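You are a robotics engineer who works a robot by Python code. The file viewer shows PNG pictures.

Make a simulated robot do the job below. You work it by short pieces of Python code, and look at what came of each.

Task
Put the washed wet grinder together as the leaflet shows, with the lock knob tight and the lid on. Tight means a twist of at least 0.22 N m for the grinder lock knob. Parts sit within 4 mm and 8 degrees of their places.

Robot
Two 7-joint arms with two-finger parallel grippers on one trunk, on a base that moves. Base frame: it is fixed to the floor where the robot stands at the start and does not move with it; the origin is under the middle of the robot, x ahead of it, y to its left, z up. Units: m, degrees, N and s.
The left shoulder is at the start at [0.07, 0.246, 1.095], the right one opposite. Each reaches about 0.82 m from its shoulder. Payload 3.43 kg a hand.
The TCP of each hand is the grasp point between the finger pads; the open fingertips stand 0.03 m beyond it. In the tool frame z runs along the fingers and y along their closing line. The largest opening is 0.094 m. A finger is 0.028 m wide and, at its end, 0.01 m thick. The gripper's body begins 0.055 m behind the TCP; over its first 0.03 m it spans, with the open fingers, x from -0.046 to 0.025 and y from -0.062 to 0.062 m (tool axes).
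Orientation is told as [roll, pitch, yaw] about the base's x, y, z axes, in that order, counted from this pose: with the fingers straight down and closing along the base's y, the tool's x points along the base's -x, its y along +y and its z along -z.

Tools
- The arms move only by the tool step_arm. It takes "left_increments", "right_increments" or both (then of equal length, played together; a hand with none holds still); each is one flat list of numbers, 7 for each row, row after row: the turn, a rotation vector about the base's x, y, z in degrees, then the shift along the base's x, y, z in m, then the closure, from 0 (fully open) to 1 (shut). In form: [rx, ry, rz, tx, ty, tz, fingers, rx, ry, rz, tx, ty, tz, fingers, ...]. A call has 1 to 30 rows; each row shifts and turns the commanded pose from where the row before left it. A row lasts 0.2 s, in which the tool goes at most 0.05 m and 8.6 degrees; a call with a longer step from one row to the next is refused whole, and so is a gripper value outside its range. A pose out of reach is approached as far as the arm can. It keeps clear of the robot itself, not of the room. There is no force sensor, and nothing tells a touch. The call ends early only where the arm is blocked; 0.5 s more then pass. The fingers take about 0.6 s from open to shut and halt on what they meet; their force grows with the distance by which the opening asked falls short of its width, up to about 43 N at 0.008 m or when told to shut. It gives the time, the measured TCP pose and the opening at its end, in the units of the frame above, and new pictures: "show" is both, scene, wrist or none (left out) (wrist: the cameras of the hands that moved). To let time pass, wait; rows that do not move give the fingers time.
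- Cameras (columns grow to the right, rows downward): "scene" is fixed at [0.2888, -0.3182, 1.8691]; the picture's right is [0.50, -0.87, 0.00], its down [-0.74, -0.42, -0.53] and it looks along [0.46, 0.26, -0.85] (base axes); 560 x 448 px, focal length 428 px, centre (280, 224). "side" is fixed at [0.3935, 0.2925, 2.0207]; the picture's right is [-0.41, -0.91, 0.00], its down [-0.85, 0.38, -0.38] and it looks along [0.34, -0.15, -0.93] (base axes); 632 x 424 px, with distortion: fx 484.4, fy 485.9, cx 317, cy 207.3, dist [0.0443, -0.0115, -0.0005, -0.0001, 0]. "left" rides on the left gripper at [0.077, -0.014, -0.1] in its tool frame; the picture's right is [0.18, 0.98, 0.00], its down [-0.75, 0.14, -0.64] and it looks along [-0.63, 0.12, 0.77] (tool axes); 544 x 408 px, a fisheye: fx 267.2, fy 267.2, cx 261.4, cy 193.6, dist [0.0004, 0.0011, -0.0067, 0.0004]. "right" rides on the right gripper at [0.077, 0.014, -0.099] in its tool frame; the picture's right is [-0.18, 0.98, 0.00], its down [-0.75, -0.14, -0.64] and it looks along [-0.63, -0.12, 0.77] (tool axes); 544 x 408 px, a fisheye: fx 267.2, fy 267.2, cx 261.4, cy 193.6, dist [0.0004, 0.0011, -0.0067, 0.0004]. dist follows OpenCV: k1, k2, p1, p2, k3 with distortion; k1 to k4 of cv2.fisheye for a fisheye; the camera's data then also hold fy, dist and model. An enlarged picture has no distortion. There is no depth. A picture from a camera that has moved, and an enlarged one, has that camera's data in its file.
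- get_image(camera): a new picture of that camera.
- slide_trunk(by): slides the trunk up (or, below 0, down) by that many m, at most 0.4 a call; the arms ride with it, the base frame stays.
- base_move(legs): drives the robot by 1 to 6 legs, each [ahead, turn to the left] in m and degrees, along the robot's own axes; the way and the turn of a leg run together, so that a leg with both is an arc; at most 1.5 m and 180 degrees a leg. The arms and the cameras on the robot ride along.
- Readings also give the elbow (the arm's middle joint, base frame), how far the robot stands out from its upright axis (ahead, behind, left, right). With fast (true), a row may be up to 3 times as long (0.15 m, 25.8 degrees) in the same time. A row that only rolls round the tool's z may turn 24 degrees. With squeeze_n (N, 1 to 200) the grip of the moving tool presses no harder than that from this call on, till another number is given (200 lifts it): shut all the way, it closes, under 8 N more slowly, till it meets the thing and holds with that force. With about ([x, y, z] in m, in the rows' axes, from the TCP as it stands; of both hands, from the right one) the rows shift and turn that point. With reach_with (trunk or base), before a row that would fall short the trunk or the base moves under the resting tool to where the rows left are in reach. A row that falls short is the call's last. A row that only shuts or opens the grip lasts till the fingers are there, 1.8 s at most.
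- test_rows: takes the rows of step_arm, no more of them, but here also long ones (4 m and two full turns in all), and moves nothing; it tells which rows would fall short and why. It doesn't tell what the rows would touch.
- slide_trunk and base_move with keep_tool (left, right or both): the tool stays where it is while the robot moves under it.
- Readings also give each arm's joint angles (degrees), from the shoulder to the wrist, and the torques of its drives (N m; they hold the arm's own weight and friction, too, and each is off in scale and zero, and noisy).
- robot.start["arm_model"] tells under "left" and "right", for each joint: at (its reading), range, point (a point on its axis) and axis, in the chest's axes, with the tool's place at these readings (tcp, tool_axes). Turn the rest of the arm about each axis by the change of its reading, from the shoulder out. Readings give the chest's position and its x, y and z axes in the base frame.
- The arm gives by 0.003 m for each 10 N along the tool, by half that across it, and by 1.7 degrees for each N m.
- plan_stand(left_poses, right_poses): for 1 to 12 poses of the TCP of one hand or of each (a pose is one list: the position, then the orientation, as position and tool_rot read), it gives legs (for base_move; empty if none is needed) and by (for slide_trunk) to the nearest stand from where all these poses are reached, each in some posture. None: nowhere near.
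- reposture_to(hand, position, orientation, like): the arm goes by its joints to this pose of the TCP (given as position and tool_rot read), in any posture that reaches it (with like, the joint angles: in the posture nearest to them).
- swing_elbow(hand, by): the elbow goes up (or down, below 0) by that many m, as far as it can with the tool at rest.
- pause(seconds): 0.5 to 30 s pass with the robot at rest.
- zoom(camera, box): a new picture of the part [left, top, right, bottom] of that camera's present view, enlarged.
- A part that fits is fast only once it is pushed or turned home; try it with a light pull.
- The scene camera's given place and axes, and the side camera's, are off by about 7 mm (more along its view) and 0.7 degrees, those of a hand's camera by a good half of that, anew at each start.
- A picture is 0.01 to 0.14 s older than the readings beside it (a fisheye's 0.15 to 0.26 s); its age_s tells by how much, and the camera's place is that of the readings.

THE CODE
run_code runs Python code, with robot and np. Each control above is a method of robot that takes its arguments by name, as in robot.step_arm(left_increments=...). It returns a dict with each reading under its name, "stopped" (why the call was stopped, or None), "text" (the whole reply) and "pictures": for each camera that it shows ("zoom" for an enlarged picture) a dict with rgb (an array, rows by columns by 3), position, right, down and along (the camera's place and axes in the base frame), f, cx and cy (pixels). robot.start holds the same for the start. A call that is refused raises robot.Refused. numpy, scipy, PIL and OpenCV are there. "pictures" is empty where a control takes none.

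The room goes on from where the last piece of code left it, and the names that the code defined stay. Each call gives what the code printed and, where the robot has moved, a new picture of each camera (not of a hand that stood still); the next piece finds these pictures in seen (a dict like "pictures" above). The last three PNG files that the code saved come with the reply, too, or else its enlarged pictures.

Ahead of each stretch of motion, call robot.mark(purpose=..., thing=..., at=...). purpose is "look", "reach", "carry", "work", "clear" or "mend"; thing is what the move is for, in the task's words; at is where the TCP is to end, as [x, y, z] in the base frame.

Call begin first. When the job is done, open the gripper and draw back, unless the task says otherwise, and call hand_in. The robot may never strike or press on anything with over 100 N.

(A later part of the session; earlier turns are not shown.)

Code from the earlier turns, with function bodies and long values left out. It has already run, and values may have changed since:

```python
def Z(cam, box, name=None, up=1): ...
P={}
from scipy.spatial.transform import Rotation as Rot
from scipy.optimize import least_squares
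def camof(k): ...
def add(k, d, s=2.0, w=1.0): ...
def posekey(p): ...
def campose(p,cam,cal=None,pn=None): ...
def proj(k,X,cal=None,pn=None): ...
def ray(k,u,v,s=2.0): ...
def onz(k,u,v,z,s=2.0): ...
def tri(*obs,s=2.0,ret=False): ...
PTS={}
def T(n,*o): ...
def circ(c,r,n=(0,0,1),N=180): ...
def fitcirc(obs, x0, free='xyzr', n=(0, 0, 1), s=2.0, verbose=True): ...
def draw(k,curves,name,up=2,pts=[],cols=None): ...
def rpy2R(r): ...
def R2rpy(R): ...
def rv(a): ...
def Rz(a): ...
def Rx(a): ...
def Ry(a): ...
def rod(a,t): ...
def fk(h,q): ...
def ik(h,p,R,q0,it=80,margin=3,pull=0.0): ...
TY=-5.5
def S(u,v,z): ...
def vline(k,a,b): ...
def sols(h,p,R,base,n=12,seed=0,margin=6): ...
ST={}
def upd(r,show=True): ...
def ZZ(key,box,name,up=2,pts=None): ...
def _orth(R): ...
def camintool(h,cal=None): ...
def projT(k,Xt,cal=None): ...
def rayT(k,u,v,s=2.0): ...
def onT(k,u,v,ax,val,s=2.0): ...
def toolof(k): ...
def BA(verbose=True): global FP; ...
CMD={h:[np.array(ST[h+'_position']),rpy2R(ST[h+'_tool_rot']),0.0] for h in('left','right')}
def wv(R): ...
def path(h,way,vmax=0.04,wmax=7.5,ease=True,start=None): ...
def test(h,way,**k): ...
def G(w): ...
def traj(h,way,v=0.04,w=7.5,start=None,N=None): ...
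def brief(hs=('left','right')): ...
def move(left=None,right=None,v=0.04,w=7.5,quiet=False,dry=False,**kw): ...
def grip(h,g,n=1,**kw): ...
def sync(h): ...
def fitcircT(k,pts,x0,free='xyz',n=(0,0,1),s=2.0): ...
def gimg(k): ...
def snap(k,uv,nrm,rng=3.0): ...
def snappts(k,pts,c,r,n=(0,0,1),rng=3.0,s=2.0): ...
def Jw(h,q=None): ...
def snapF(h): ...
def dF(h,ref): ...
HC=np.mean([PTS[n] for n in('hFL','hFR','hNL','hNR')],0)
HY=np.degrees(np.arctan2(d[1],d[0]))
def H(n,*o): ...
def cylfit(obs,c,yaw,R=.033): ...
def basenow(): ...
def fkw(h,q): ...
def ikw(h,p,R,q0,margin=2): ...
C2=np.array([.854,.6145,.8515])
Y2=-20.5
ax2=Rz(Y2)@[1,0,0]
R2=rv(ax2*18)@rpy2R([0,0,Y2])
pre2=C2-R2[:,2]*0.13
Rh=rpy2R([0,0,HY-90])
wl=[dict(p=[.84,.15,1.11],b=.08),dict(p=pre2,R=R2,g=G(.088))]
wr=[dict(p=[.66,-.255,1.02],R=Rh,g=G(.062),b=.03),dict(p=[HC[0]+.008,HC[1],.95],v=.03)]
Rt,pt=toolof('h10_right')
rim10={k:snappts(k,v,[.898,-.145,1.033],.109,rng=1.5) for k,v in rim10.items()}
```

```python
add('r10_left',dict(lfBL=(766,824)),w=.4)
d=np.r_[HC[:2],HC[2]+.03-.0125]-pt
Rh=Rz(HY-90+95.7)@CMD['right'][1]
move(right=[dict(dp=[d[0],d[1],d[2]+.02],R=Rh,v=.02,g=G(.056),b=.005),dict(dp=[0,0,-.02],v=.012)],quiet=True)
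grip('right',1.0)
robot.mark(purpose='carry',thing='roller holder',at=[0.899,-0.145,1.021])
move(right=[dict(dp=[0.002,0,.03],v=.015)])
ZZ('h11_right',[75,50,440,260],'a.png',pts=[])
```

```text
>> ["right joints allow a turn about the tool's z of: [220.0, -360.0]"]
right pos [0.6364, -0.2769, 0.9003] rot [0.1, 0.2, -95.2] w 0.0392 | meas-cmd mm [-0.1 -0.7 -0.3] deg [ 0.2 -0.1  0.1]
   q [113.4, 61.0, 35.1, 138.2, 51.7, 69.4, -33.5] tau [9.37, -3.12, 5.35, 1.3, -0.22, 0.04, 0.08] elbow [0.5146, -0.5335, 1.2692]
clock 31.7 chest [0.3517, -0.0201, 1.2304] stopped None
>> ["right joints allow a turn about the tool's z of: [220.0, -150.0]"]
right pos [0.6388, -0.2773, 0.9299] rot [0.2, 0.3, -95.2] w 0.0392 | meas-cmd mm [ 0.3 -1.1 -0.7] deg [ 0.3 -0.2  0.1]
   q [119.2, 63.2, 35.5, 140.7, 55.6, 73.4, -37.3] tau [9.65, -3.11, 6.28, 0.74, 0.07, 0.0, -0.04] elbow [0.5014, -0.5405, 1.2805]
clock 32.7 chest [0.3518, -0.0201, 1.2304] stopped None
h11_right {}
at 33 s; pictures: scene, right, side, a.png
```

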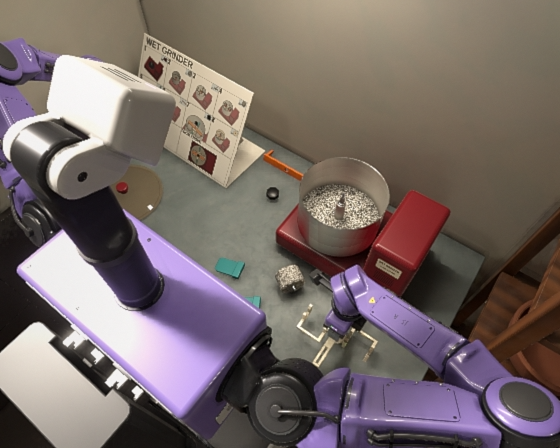

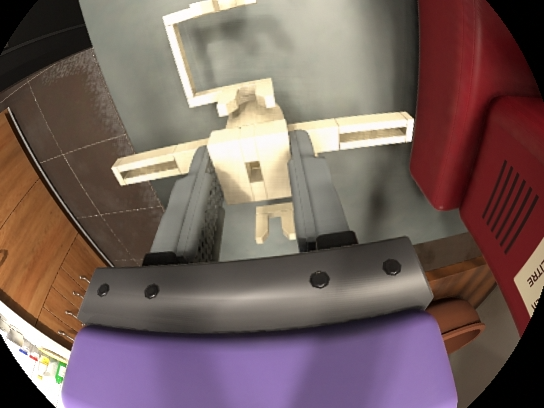

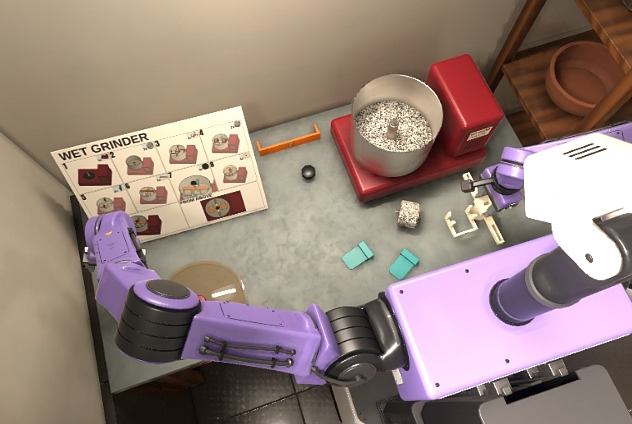

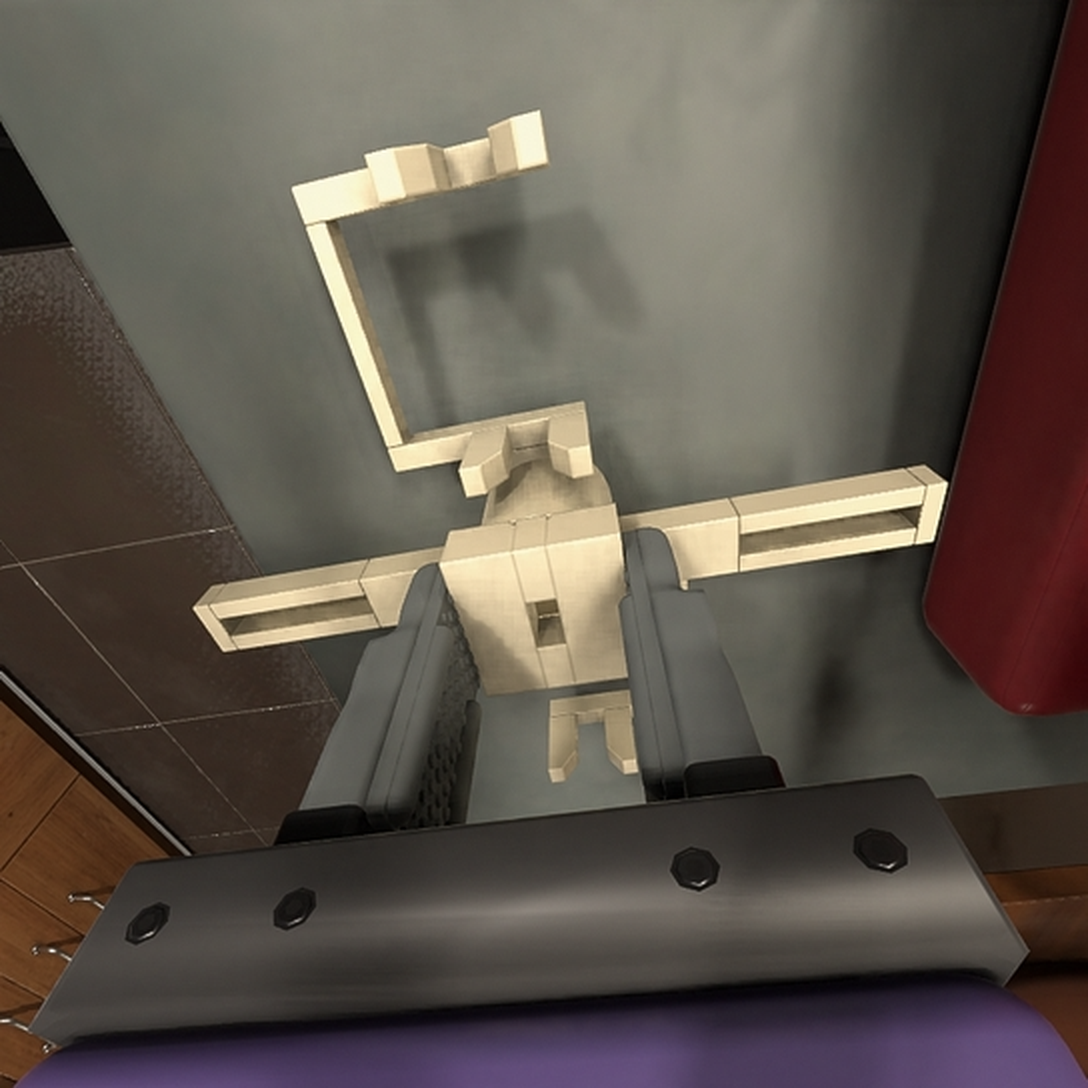

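```python
HN=['hFL','hFR','hNL','hNR','aFL','aFR','aNL','aNR','pLoF','pLoN','pRoF','pRoN']
HM={n:Rz(HY).T@(PTS[n]-HC) for n in HN}
def pnp(model,obs,R0_,t0,tool=False,s=2.0):
    def res(x):
        R=Rot.from_rotvec(x[3:]).as_matrix()@R0_; t=t0+x[:3]
        return np.concatenate([((projT if tool else proj)(k,np.array([R@model[n]+t for n in d]))-np.array(list(d.values()))/s).ravel() for k,d in obs.items()])
    so=least_squares(res,np.zeros(6),x_scale=1e-3,loss='soft_l1'); x=so.x
    print('pnp rms px',np.round(np.sqrt(np.mean(so.fun**2)),2),'max',np.round(np.abs(so.fun).max(),1))
    return Rot.from_rotvec(x[3:]).as_matrix()@R0_,t0+x[:3]
Rnom=rpy2R([0,0,-90]).T
RhT,thT=pnp(HM,{'h11_right':dict(aFL=(948,481),aFR=(934,541),aNL=(192,606),aNR=(223,652),hFL=(622,532),hNL=(440,562),hNR=(487,695),pLoF=(533,139),pLoN=(384,175),pRoF=(630,767),pRoN=(558,775))},Rnom,np.array([0,0,.0175]),tool=True)
print('in tool',thT,wv(RhT@Rnom.T))
SH=PTS['tip'][:2].copy()
def place(h,RoT,toT,Rw,tw):
    R=Rw@RoT.T; return np.array(tw)-R@toT,R
pg,Rg=place('right',RhT,thT,Rz(TY),np.r_[SH,1.112]); print(pg,R2rpy(Rg))
way=[dict(p=[.66,-.24,1.01],b=.03),dict(p=[.695,-.18,1.14],R=Rg,b=.04),dict(p=pg+[-.03,0,.008],b=.02),dict(p=pg,v=.02)]
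if move(right=way,dry=True): move(right=way,v=.035)
```

```text
pnp rms px 0.31 max 1.0
in tool [0.     0.0001 0.0178] [ 0.0776 -0.2629  0.138 ]
[ 0.899  -0.145   1.1298] [  0.0779   0.2628 -95.3618]
13 rows: every row is in reach
>> ["right joints allow a turn about the tool's z of: [240.0, -100.0]"]
right pos [0.897, -0.1464, 1.1308] rot [0.1, 0.1, -95.3] w 0.0392 | meas-cmd mm [-2.  -1.4  1. ] deg [-0.2 -0.   0.1]
   q [119.4, 16.2, 62.6, 76.3, 92.8, 96.7, -70.3] tau [17.31, 1.55, 7.23, -4.78, -0.11, -0.14, 0.04] elbow [0.6397, -0.3599, 1.3552]
clock 36.2 chest [0.3522, -0.0201, 1.2304] stopped None
at 36 s; pictures: scene, right, side
```

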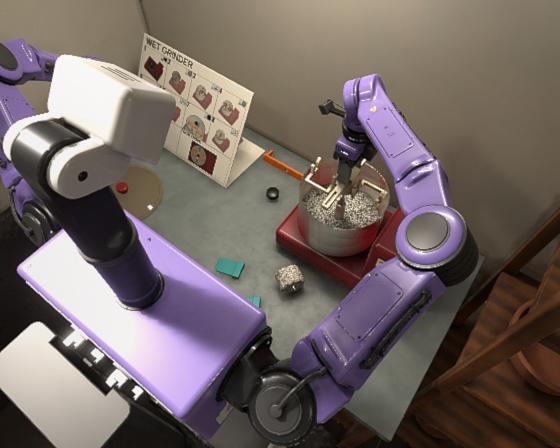

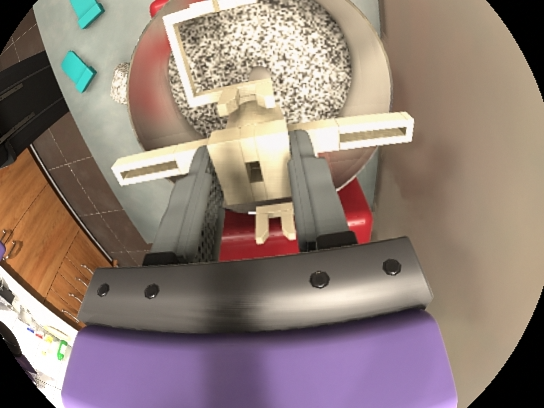

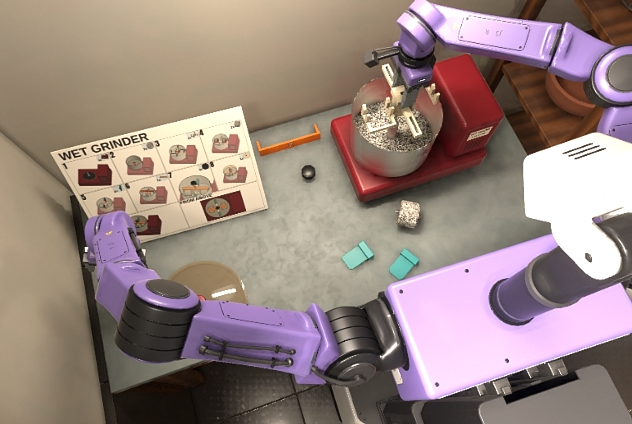

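```python
def expect(k,model,R,t,up=2):
    print(k,{n:tuple(int(round(a*up)) for a in proj(k,R@X+t)) for n,X in model.items()})
def held(h,RoT,toT): return CMD[h][1]@RoT, CMD[h][0]+CMD[h][1]@toT
Rw,tw=held('right',RhT,thT)
P['h12_side']=Z('side',[355,58,450,145],'a.png',2); expect('h12_side',HM,Rw,tw)
P['h12_scene']=Z('scene',[298,140,392,215],'b.png',2); expect('h12_scene',HM,Rw,tw)
```

```text
h12_side {'hFL': (520, 283), 'hFR': (682, 237), 'hNL': (585, 423), 'hNR': (750, 376), 'aFL': (430, 66), 'aFR': (491, 48), 'aNL': (753, 745), 'aNR': (818, 725), 'pLoF': (255, 448), 'pLoN': (297, 542), 'pRoF': (926, 254), 'pRoN': (972, 343)}
h12_scene {'hFL': (574, 251), 'hFR': (755, 345), 'hNL': (463, 381), 'hNR': (648, 484), 'aFL': (813, 105), 'aFR': (881, 139), 'aNL': (279, 760), 'aNR': (352, 800), 'pLoF': (257, 208), 'pLoN': (182, 293), 'pRoF': (1015, 615), 'pRoN': (946, 707)}
at 36 s; pictures: a.png, b.png
```

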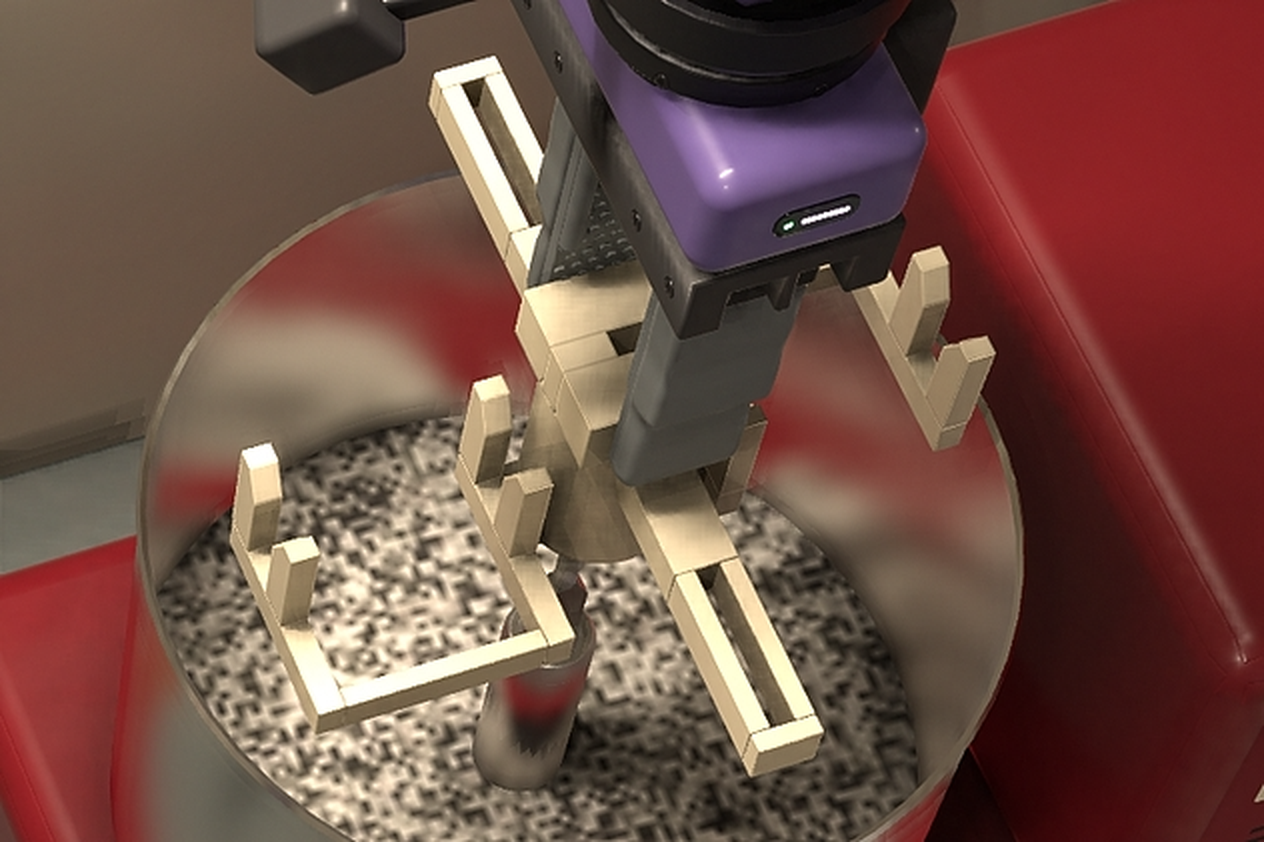

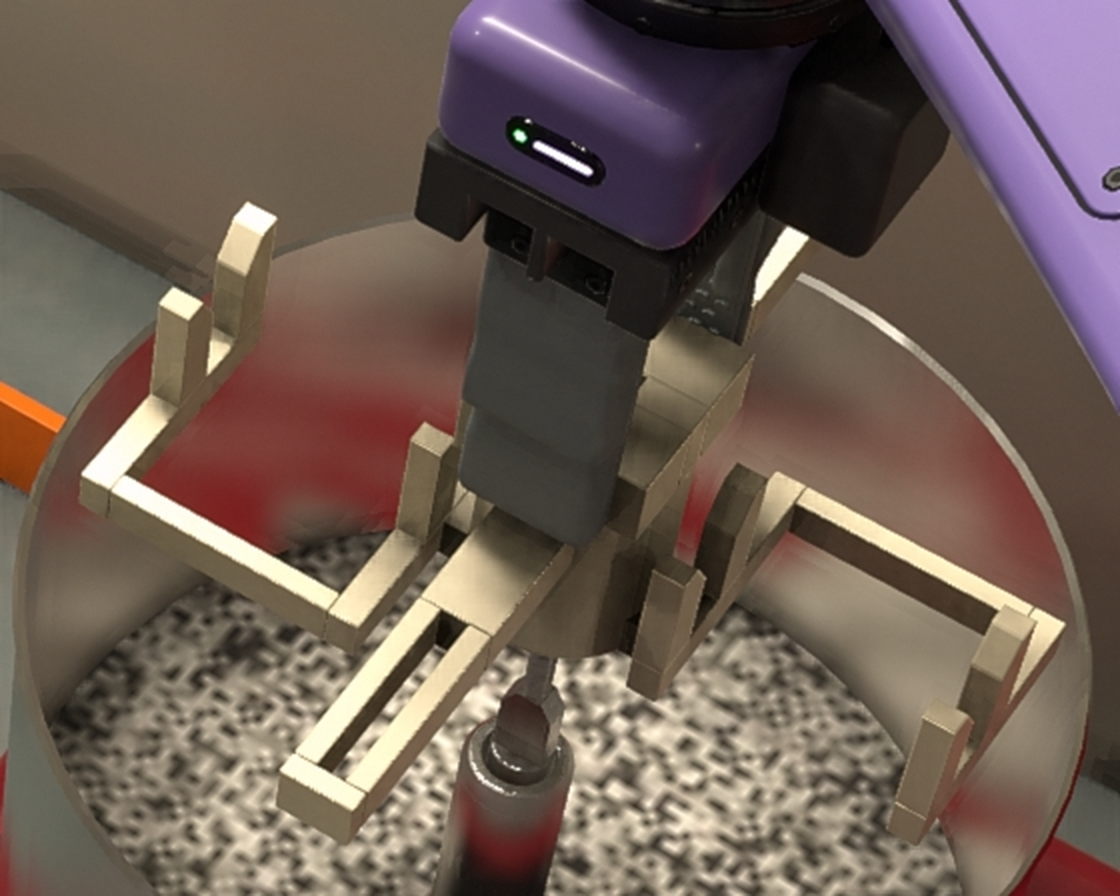

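```python
Rm,tm=pnp(HM,{'h12_side':dict(hFL=(524,291),hNL=(590,433),aFL=(434,73),aFR=(495,56),aNL=(758,755),aNR=(822,734),pLoF=(259,456),pLoN=(301,550),pRoF=(930,260),pRoN=(977,350)),
 'h12_scene':dict(hFR=(754,353),hNR=(646,492),aNL=(279,770),aNR=(353,810),pLoF=(256,215),pLoN=(180,301),pRoF=(1014,622),pRoN=(947,717))},Rw,tw)
print('holder',tm,'rot err',wv(Rm@Rz(TY).T),'shaft',SH)
hole=tm+Rm@[0,0,-.016]
dxy=SH-hole[:2]; print(dxy)
move(right=[dict(dp=[dxy[0],dxy[1],-.02],v=.02,b=.005),dict(dp=[0,0,1.048-tm[2]+.02],v=.02)])
Rw2,tw2=Rm,np.r_[tm[:2]+dxy,1.048]
P['h13_side']=Z('side',[350,75,445,162],'a.png',2); expect('h13_side',HM,Rw2,tw2)
P['h13_scene']=Z('scene',[296,158,390,233],'b.png',2); expect('h13_scene',HM,Rw2,tw2)
```

```text
pnp rms px 0.68 max 1.5
holder [ 0.8976 -0.1454  1.1111] rot err [-0.0465 -0.092   0.0896] shaft [ 0.8991 -0.145 ]
[0.0015 0.0005]
>> ["right joints allow a turn about the tool's z of: [230.0, -100.0]"]
right pos [0.8996, -0.1436, 1.0668] rot [0.1, 0.1, -95.3] w 0.0392 | meas-cmd mm [-0.9  1.   0.2] deg [-0.2 -0.   0.1]
   q [113.0, 16.3, 61.5, 77.9, 90.7, 89.4, -65.4] tau [18.44, 1.01, 7.92, -4.49, 0.01, -0.03, -0.05] elbow [0.6542, -0.3627, 1.3297]
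clock 37.8 chest [0.352, -0.02, 1.2304] stopped None
h13_side {'hFL': (530, 279), 'hFR': (683, 234), 'hNL': (591, 413), 'hNR': (747, 367), 'aFL': (446, 65), 'aFR': (504, 49), 'aNL': (750, 718), 'aNR': (812, 698), 'pLoF': (280, 433), 'pLoN': (319, 523), 'pRoF': (916, 245), 'pRoN': (959, 331)}
h13_scene {'hFL': (554, 244), 'hFR': (725, 336), 'hNL': (448, 371), 'hNR': (623, 470), 'aFL': (782, 95), 'aFR': (846, 128), 'aNL': (274, 734), 'aNR': (343, 772), 'pLoF': (255, 196), 'pLoN': (183, 279), 'pRoF': (971, 590), 'pRoN': (906, 680)}
at 38 s; pictures: scene, right, side, a.png, b.png
```

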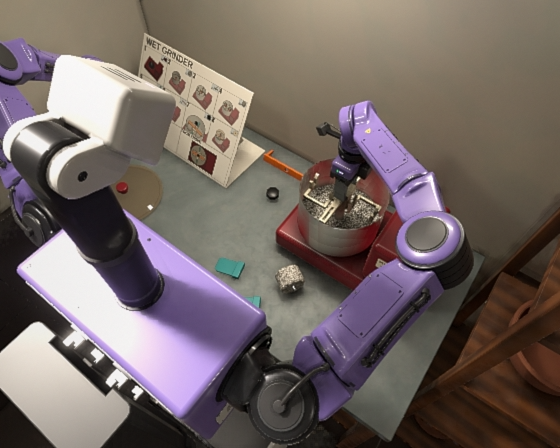

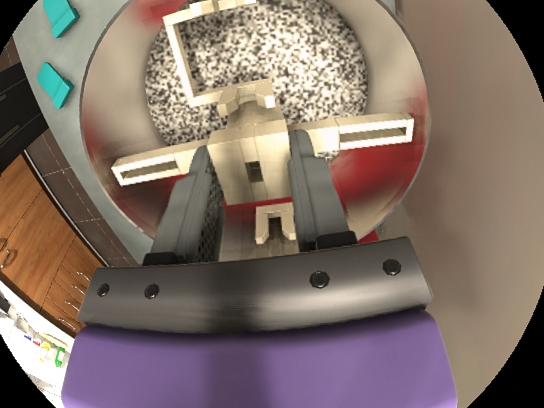

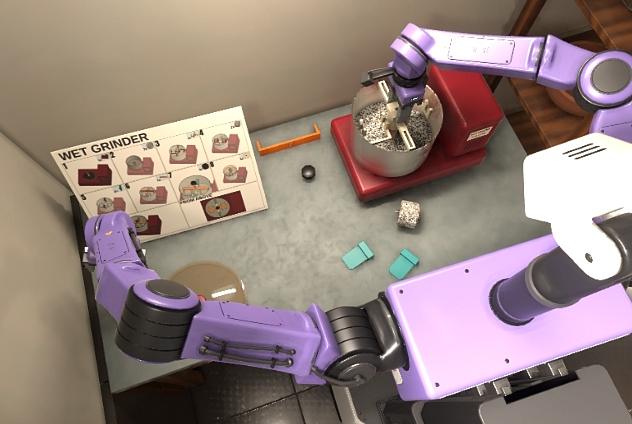

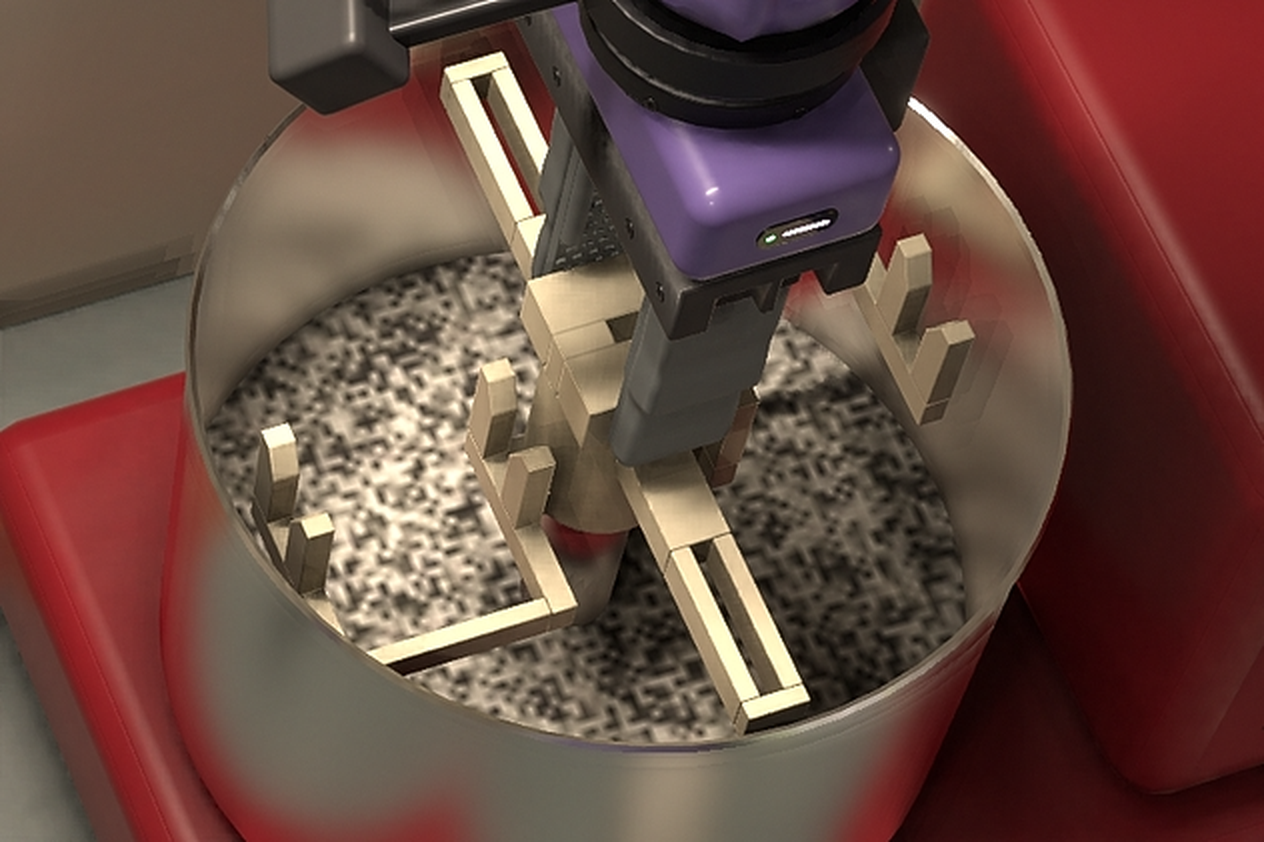

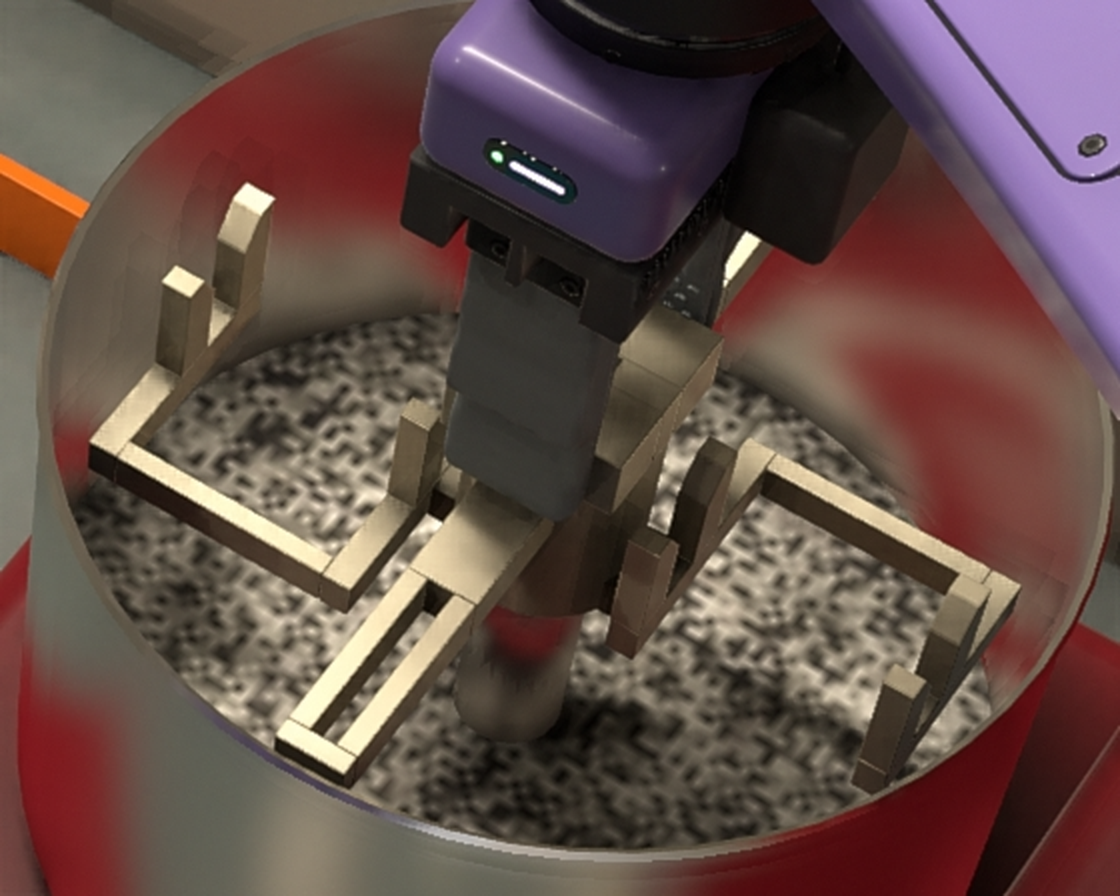

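```python
Rm,tm=pnp(HM,{'h13_side':dict(hFL=(527,282),hNL=(589,416),aFL=(443,69),aFR=(501,52),aNL=(746,720),aNR=(809,701),pLoF=(277,436),pLoN=(316,526),pRoF=(912,247),pRoN=(956,333)),
 'h13_scene':dict(hFR=(723,339),hNR=(621,473),aNL=(273,737),aNR=(343,775),pLoF=(252,199),pLoN=(182,282),pRoF=(968,591),pRoN=(904,683))},Rw2,tw2)
print('holder',tm,'rot err',wv(Rm@Rz(TY).T),'shaft',SH)
dxy=SH-(tm+Rm@[0,0,-.016])[:2]; print(dxy)
ref=snapF('right')
move(right=[dict(dp=[dxy[0],dxy[1],-.001],n=1),dict(dp=[0,0,1.035-tm[2]+.001],v=.005)]); dF('right',ref)
```

```text
pnp rms px 0.29 max 0.7
holder [ 0.8995 -0.1446  1.0464] rot err [-0.0271 -0.1484  0.1697] shaft [ 0.8991 -0.145 ]
[-0.0004 -0.0004]
>> ["right joints allow a turn about the tool's z of: [230.0, -100.0]"]
right pos [0.8997, -0.1456, 1.0542] rot [0.1, 0.1, -95.3] w 0.0392 | meas-cmd mm [-0.4 -0.7 -1.1] deg [-0.2 -0.   0.1]
   q [111.8, 16.3, 61.2, 78.2, 90.3, 88.0, -64.5] tau [17.86, 1.2, 7.74, -4.04, -0.04, -0.14, 0.03] elbow [0.6558, -0.3638, 1.323]
clock 39.2 chest [0.352, -0.0201, 1.2304] stopped None
   dtau [-0.58  0.19 -0.18  0.45 -0.05 -0.11  0.08] ext force change [-0.4 -0.4  1.4]
at 39 s; pictures: scene, right, side
```

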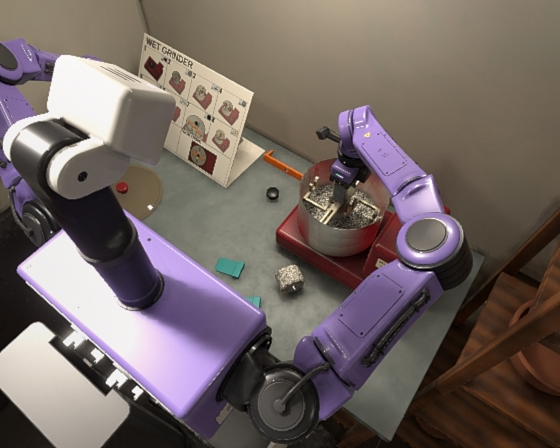

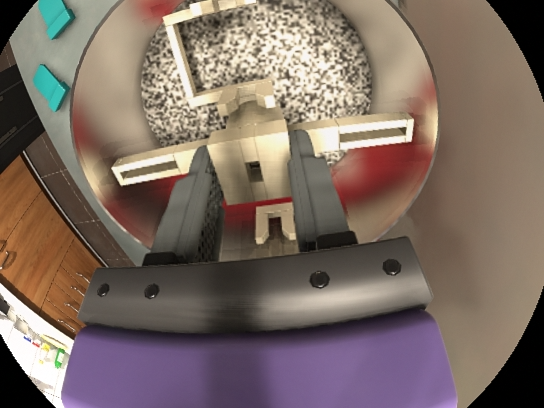

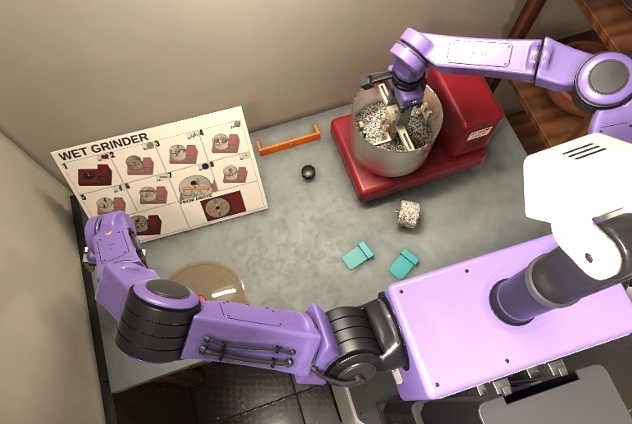

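```python
ref=snapF('right')
move(right=[dict(dp=[0,0,-.019],v=.006)],quiet=True); F=dF('right',ref)
if F[2]<7:
    move(right=[dict(dp=[0,0,-.0155],v=.005)]); dF('right',ref)
ZZ('h14_right',[195,110,315,230],'a.png',pts=['tip','flTNL','flTNR','flTFL'])
```

```text
>> ["right joints allow a turn about the tool's z of: [230.0, -100.0]"]
   dtau [ 0.04 -0.53  0.06 -0.06  0.02  0.05  0.  ] ext force change [ 0.2 -0.1 -0.2]
>> ["right joints allow a turn about the tool's z of: [230.0, -110.0]"]
right pos [0.8996, -0.1454, 1.0221] rot [0.1, 0.2, -95.3] w 0.0392 | meas-cmd mm [-0.5 -0.5  1.3] deg [-0.1 -0.   0.1]
   q [108.4, 16.2, 60.5, 78.0, 89.2, 84.5, -62.6] tau [16.53, 0.43, 6.33, -4.14, -0.36, -0.18, 0.03] elbow [0.6593, -0.3615, 1.3095]
clock 41.8 chest [0.3512, -0.0202, 1.2308] stopped None
   dtau [-1.33 -0.77 -1.41 -0.1  -0.32 -0.04  0.  ] ext force change [-1.   1.   3.5]
h14_right {'tip': (540, 836), 'flTNL': (489, 577), 'flTNR': (510, 660), 'flTFL': (581, 561)}
at 42 s; pictures: scene, right, side, a.png
```

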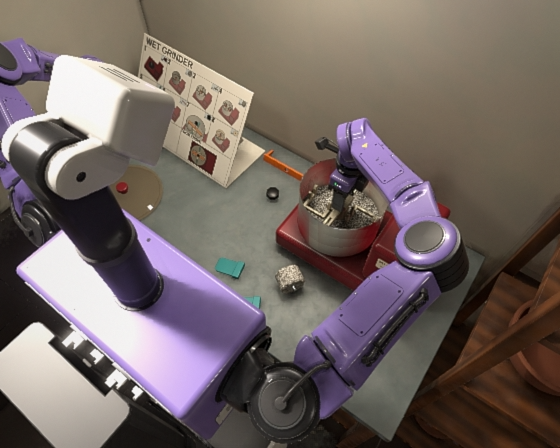

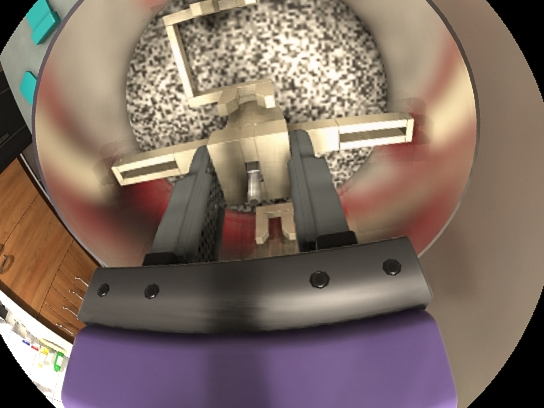

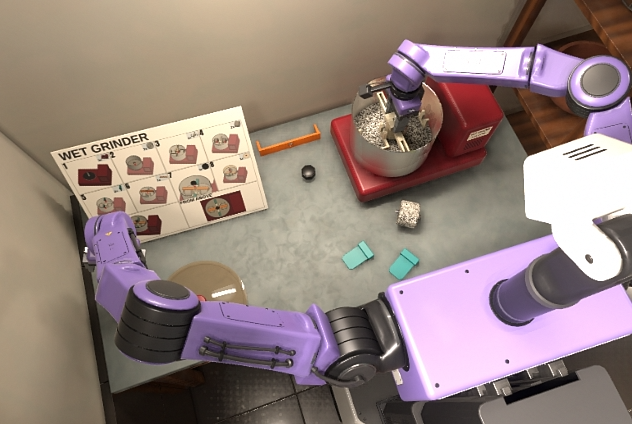

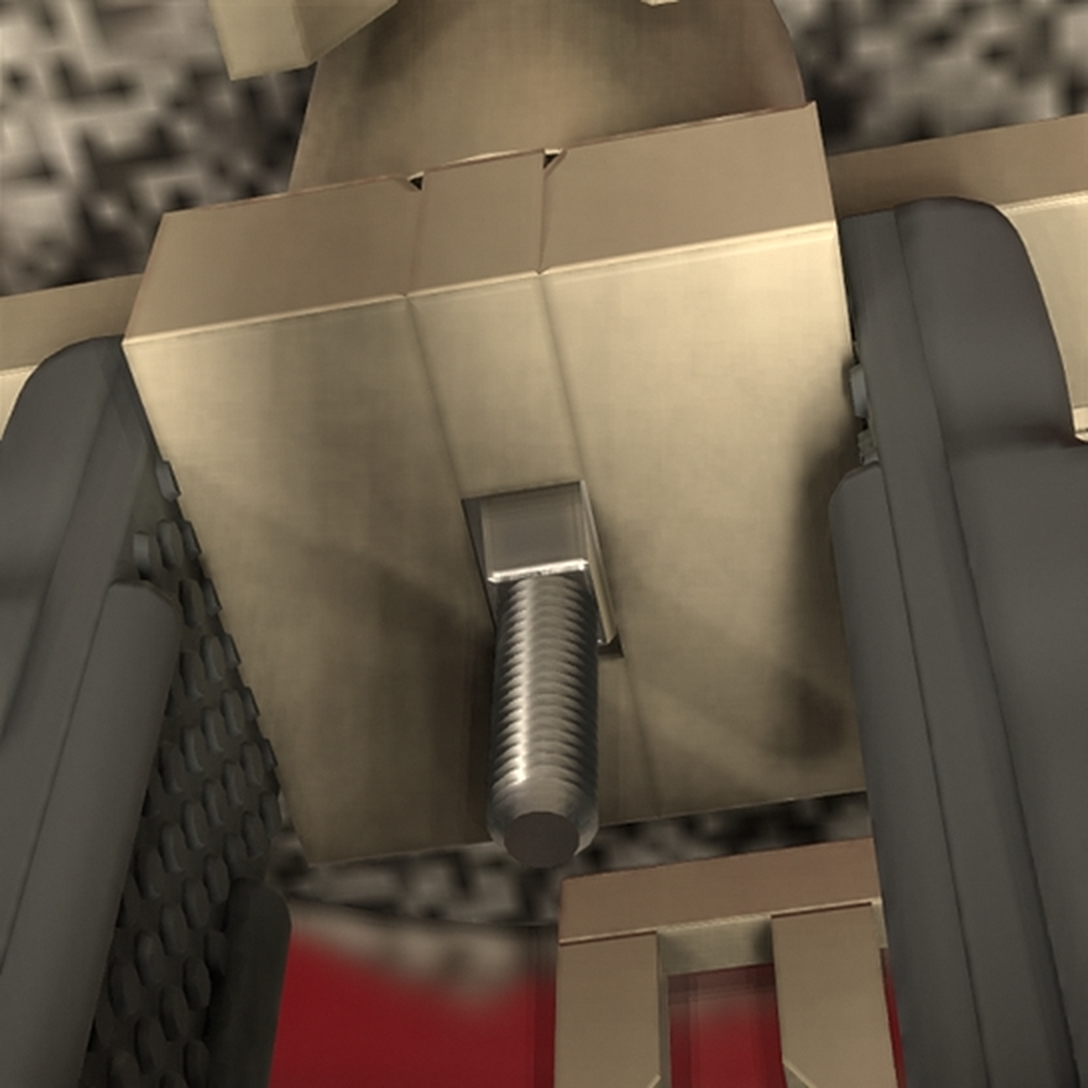

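```python
add('h14_right',dict(tip=(541,839),flTNL=(489,578),flTFL=(587,563)),w=.3)
BA(verbose=['tip'])
c2,y2,RR2=cylfit({'r10_left':[(519,405),(483,645),(903,510),(824,735)],'r2_side':[(382,258),(339,535),(883,298),(849,570)],'l_scene':[(408,111),(490,77),(482,256),(563,216)]},[.854,.6145,.852],-20.5)
pn=T('near pin',('r10_left',736,371),('r2_side',581,652),('l_scene',411,199)); ax2=Rz(y2)@[1,0,0]
C2=c2+ax2*((pn-c2)@ax2+.0324); print(C2)
c1,y1,RR=cylfit({'r1_side':[(505,146),(800,210),(402,600),(698,667)],'r1_right':[(455,145),(810,308),(205,796),(530,932)],'w_scene':[(685,385),(752,542),(912,278),(982,425)],'w_left':[(410,657),(540,745),(254,798),(398,882)]},[.7064,-.1081,.853],52.4)
a=tri(('r1_side',827,456),('r1_right',221,441),('w_scene',881,524)); b=tri(('r1_side',368,357),('w_left',502,830)); C1=(a+b)/2; print(C1)
R1=rpy2R([0,0,y1-180])
robot.mark(purpose='clear',thing='roller holder',at=[0.899,-0.145,1.1])
move(right=[dict(dp=[0,0,.002],g=G(.058),n=2),dict(dp=[0,0,.04],v=.025)],quiet=True)
robot.mark(purpose='reach',thing='stone roller',at=[float(C1[0]),float(C1[1]),0.876])
way=[dict(dp=[0,0,.04],b=.02),dict(p=[.715,-.11,1.095],R=R1,g=G(.086),b=.03),dict(p=[C1[0],C1[1],.955])]
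if move(right=way,dry=True): move(right=way)
ZZ('r15_right',[170,50,350,220],'a.png',pts=[])
ZZ('h15_side',[345,68,450,180],'b.png',pts=['tip'])
ZZ('h15_scene',[290,150,398,262],'c.png',pts=['tip'])
```

```text
scene [-2.7  0.1  7.7] [ 0.18  0.11 -0.55]  sd [1.5 1.6 1.1] [0.09 0.08 0.06]
side [-2.9  0.7  0.1] [-0.25  0.27  0.12]  sd [1.9 2.1 1.2] [0.1  0.08 0.06]
left [-2.3 -4.  -6.8] [ 0.27  0.1  -0.17]  sd [0.3 0.4 0.7] [0.11 0.09 0.06]
right [ 3.5 -3.9  2. ] [-0.01  0.1  -0.14]  sd [0.2 0.4 0.6] [0.08 0.08 0.06]
finger [0.0007 0.0136 0.0299] res 1.3
tip [ 0.8991 -0.145   1.0272] [0.5 0.4 0.8] max err 0.5 []
cyl [0.8536 0.6136 0.8511] yaw -23.683924716247624 R 0.032537689481382526 rms 0.46756095305313633
near pin [0.8248 0.6255 0.8528] [np.float64(1.04), np.float64(0.26), np.float64(0.78)]
[0.8548 0.6131 0.8511]
cyl [ 0.7074 -0.1089  0.8524] yaw 51.96651054825304 R 0.03259558012537967 rms 0.48653126247885614
[ 0.7068 -0.108   0.8535]
>> ["right joints allow a turn about the tool's z of: [230.0, -100.0]"]
11 rows: every row is in reach
>> ["right joints allow a turn about the tool's z of: [230.0, -180.0]"]
right pos [0.7043, -0.1072, 0.9534] rot [0.2, 0.1, -128.2] w 0.0854 | meas-cmd mm [-2.5  0.8 -1.6] deg [-0.  -0.2 -0.2]
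   q [109.4, 23.0, 57.9, 120.5, 74.3, 71.3, 13.0] tau [13.55, 0.92, 7.04, -1.21, -0.09, -0.13, 0.04] elbow [0.6464, -0.3932, 1.3065]
clock 46.0 chest [0.3525, -0.0215, 1.2296] stopped None
r15_right {}
h15_side {'tip': (626, 340)}
h15_scene {'tip': (561, 343)}
at 46 s; pictures: scene, right, side, a.png, b.png, c.png
```

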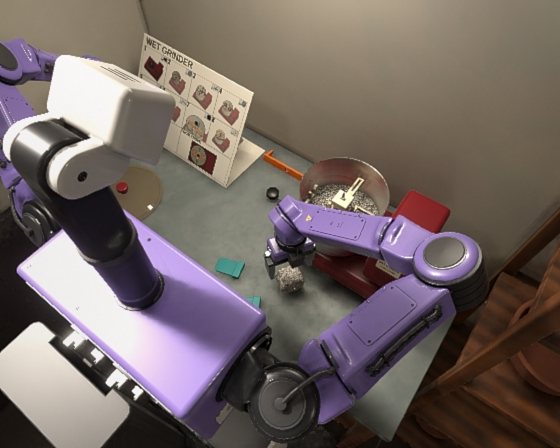

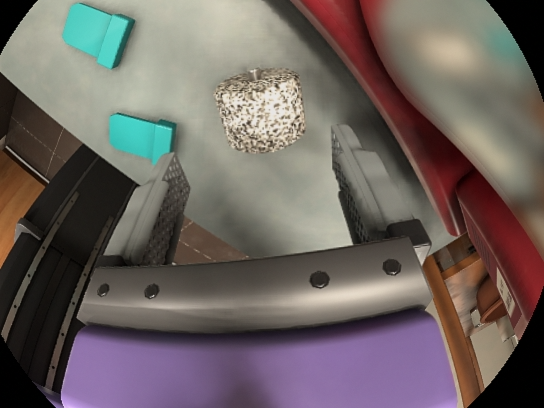

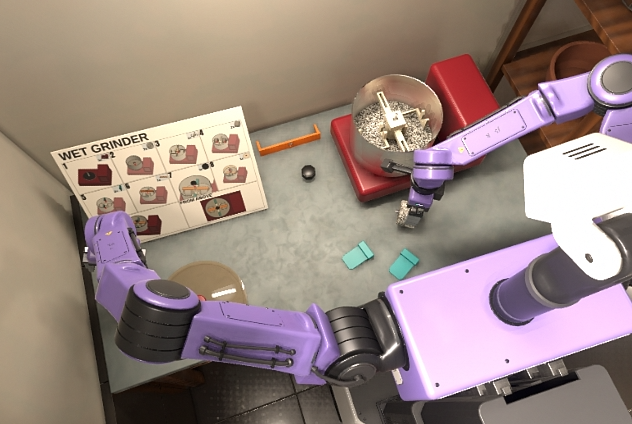

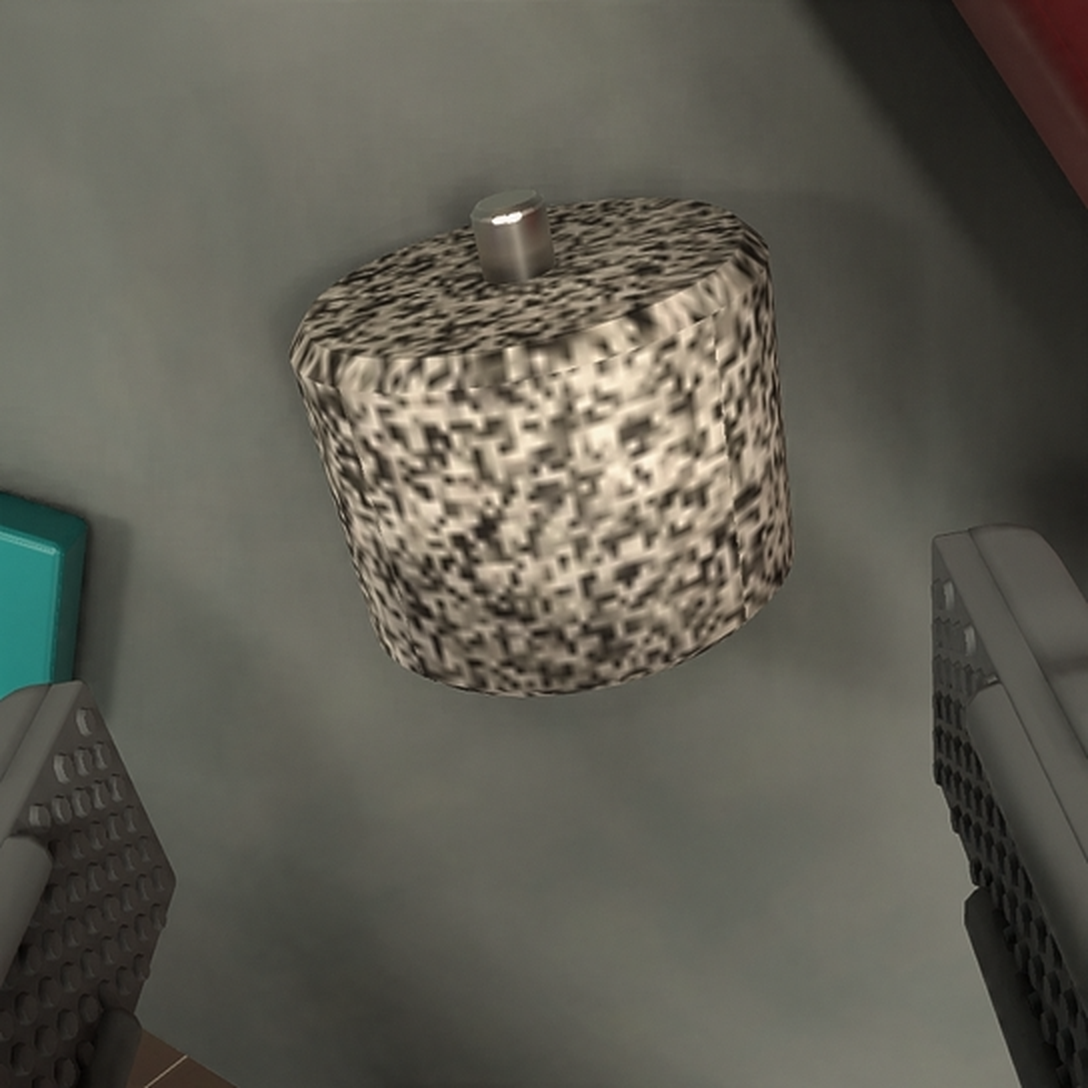

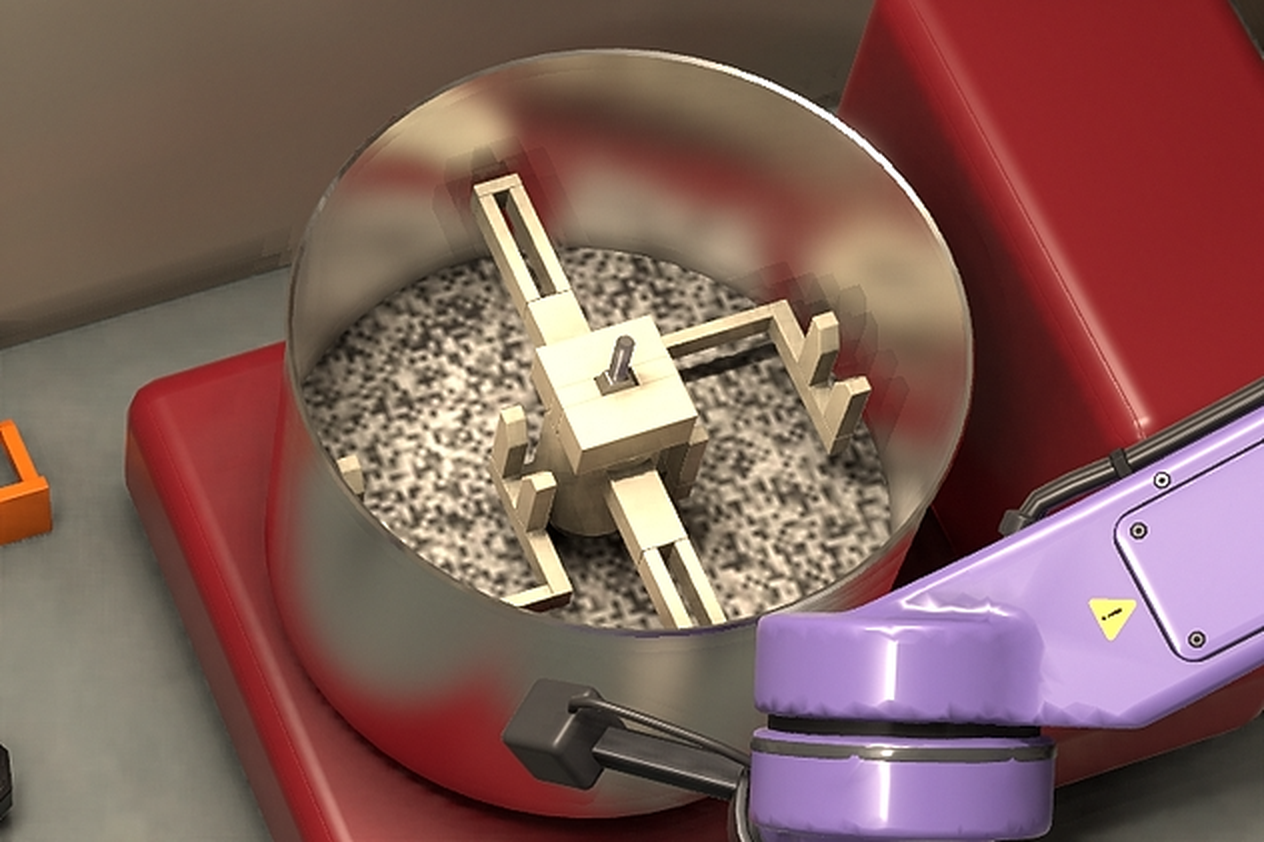

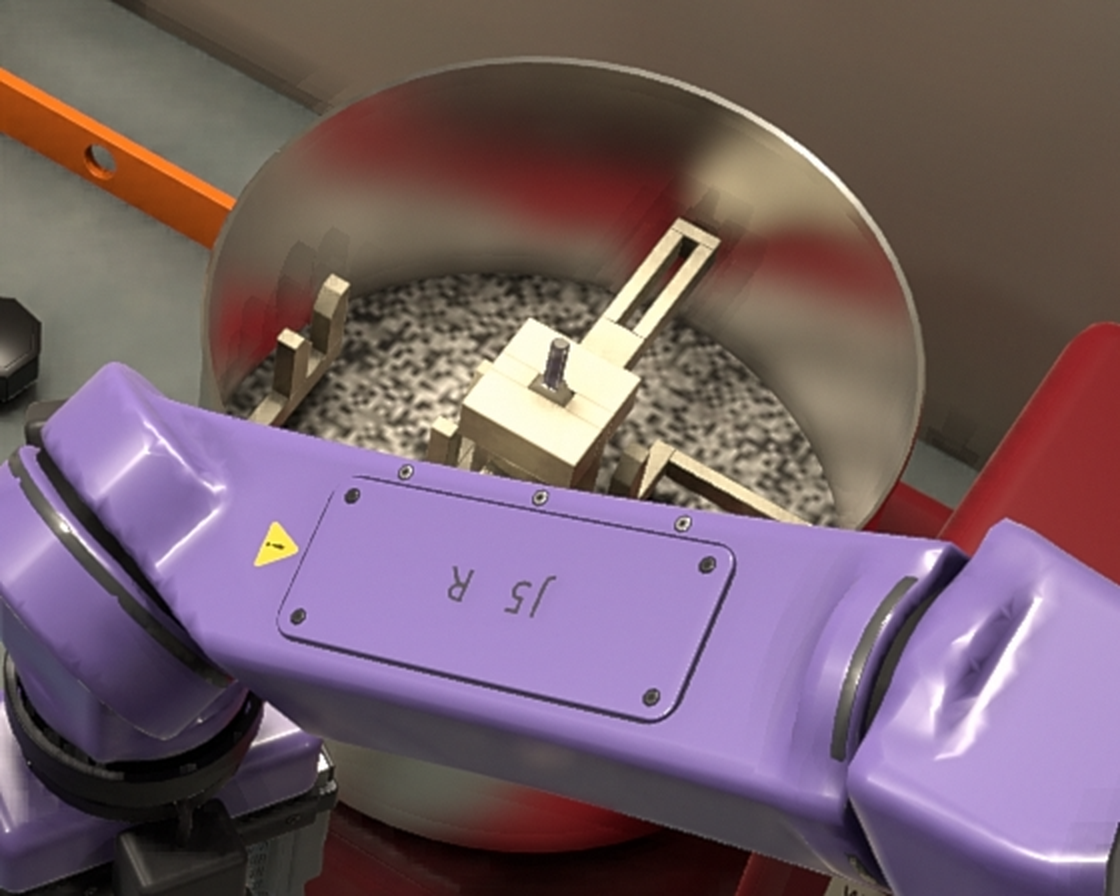

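```python
RH,TH=pnp(HM,{'h15_side':dict(hFL=(535,349),hFR=(652,315),hNL=(581,451),hNR=(697,417),aFL=(474,185),aFR=(518,173),pRoF=(825,319),pRoN=(858,385),pLoF=(347,463)),
 'h15_scene':dict(hFL=(531,318),hFR=(641,378),hNR=(576,463),hNL=(462,400),aFL=(680,218),aFR=(721,240),pLoF=(336,285),pLoN=(291,338))},Rz(TY),np.r_[SH,1.0035])
print('holder',TH,wv(RH))
def rollerT(k,sil,pin,c0,R=.0326,half=.0324,fixz=None):
    """roller axis near tool x; returns centre and axis in tool frame"""
    rays=[rayT(k,*p) for p in sil]
    def res(x):
        a=Rot.from_rotvec([0,x[3],x[4]]).apply([1,0,0]); c=x[:3]
        r=[1000*(abs((c-t)@np.cross(a,d))/np.linalg.norm(np.cross(a,d))-R) for t,d in rays]
        r+=list((projT(k,c+a*half)-np.array(pin)/2)*.25); r.append(x[3]/np.radians(1.0)*.3)
        if fixz is not None: r.append((c[2]-fixz)*1000*.3)
        return r
    s=least_squares(res,np.r_[c0,0,0],x_scale=1e-3); x=s.x; print('roller in tool',x[:3],'pitch,yaw',np.round(np.degrees(x[3:]),2),'res',np.round(s.fun,2)); return x[:3],Rot.from_rotvec([0,x[3],x[4]]).apply([1,0,0])
cT,aT=rollerT('r15_right',[(293,365),(385,650),(772,262),(794,565)],(507,203),[0,0,.1],fixz=CMD['right'][0][2]-.0005-.8515)
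Rc=CMD['right'][1]; print('world',CMD['right'][0]+Rc@cT, np.degrees(np.arctan2(*(Rc@aT)[[1,0]])))
```

```text
pnp rms px 0.51 max 1.5
holder [ 0.899  -0.1454  1.003 ] [-0.346   0.1131 -5.5512]
roller in tool [0.0014 0.004  0.1026] pitch,yaw [ 0.74 -0.52] res [ 0.27 -0.2   0.37 -0.22  0.08 -0.02  0.22 -0.13]
world [ 0.7108 -0.1094  0.8524] 52.4841814121374
at 46 s; pictures: none, as the robot has not moved
```

```python
d=Rc@(cT-[0.0005,0.0012,.0235])
move(right=[dict(dp=[d[0],d[1],d[2]+.03],R=Rz(.4)@Rc,v=.025,b=.01,g=G(.082)),dict(dp=[0,0,-.03],v=.015)])
ZZ('r16_right',[170,75,350,245],'a.png',pts=[])
```

```text
>> ["right joints allow a turn about the tool's z of: [260.0, -190.0]"]
right pos [0.7101, -0.109, 0.8748] rot [0.2, -0.1, -127.5] w 0.0822 | meas-cmd mm [ 0.5  0.  -1.1] deg [-0.2 -0.1  0.1]
   q [99.8, 18.9, 52.2, 113.7, 66.8, 64.3, 16.8] tau [12.96, -0.05, 6.7, -0.92, -0.1, -0.13, -0.01] elbow [0.6597, -0.3795, 1.2576]
clock 47.4 chest [0.3526, -0.0214, 1.2296] stopped None
r16_right {}
at 47 s; pictures: scene, right, side, a.png
```

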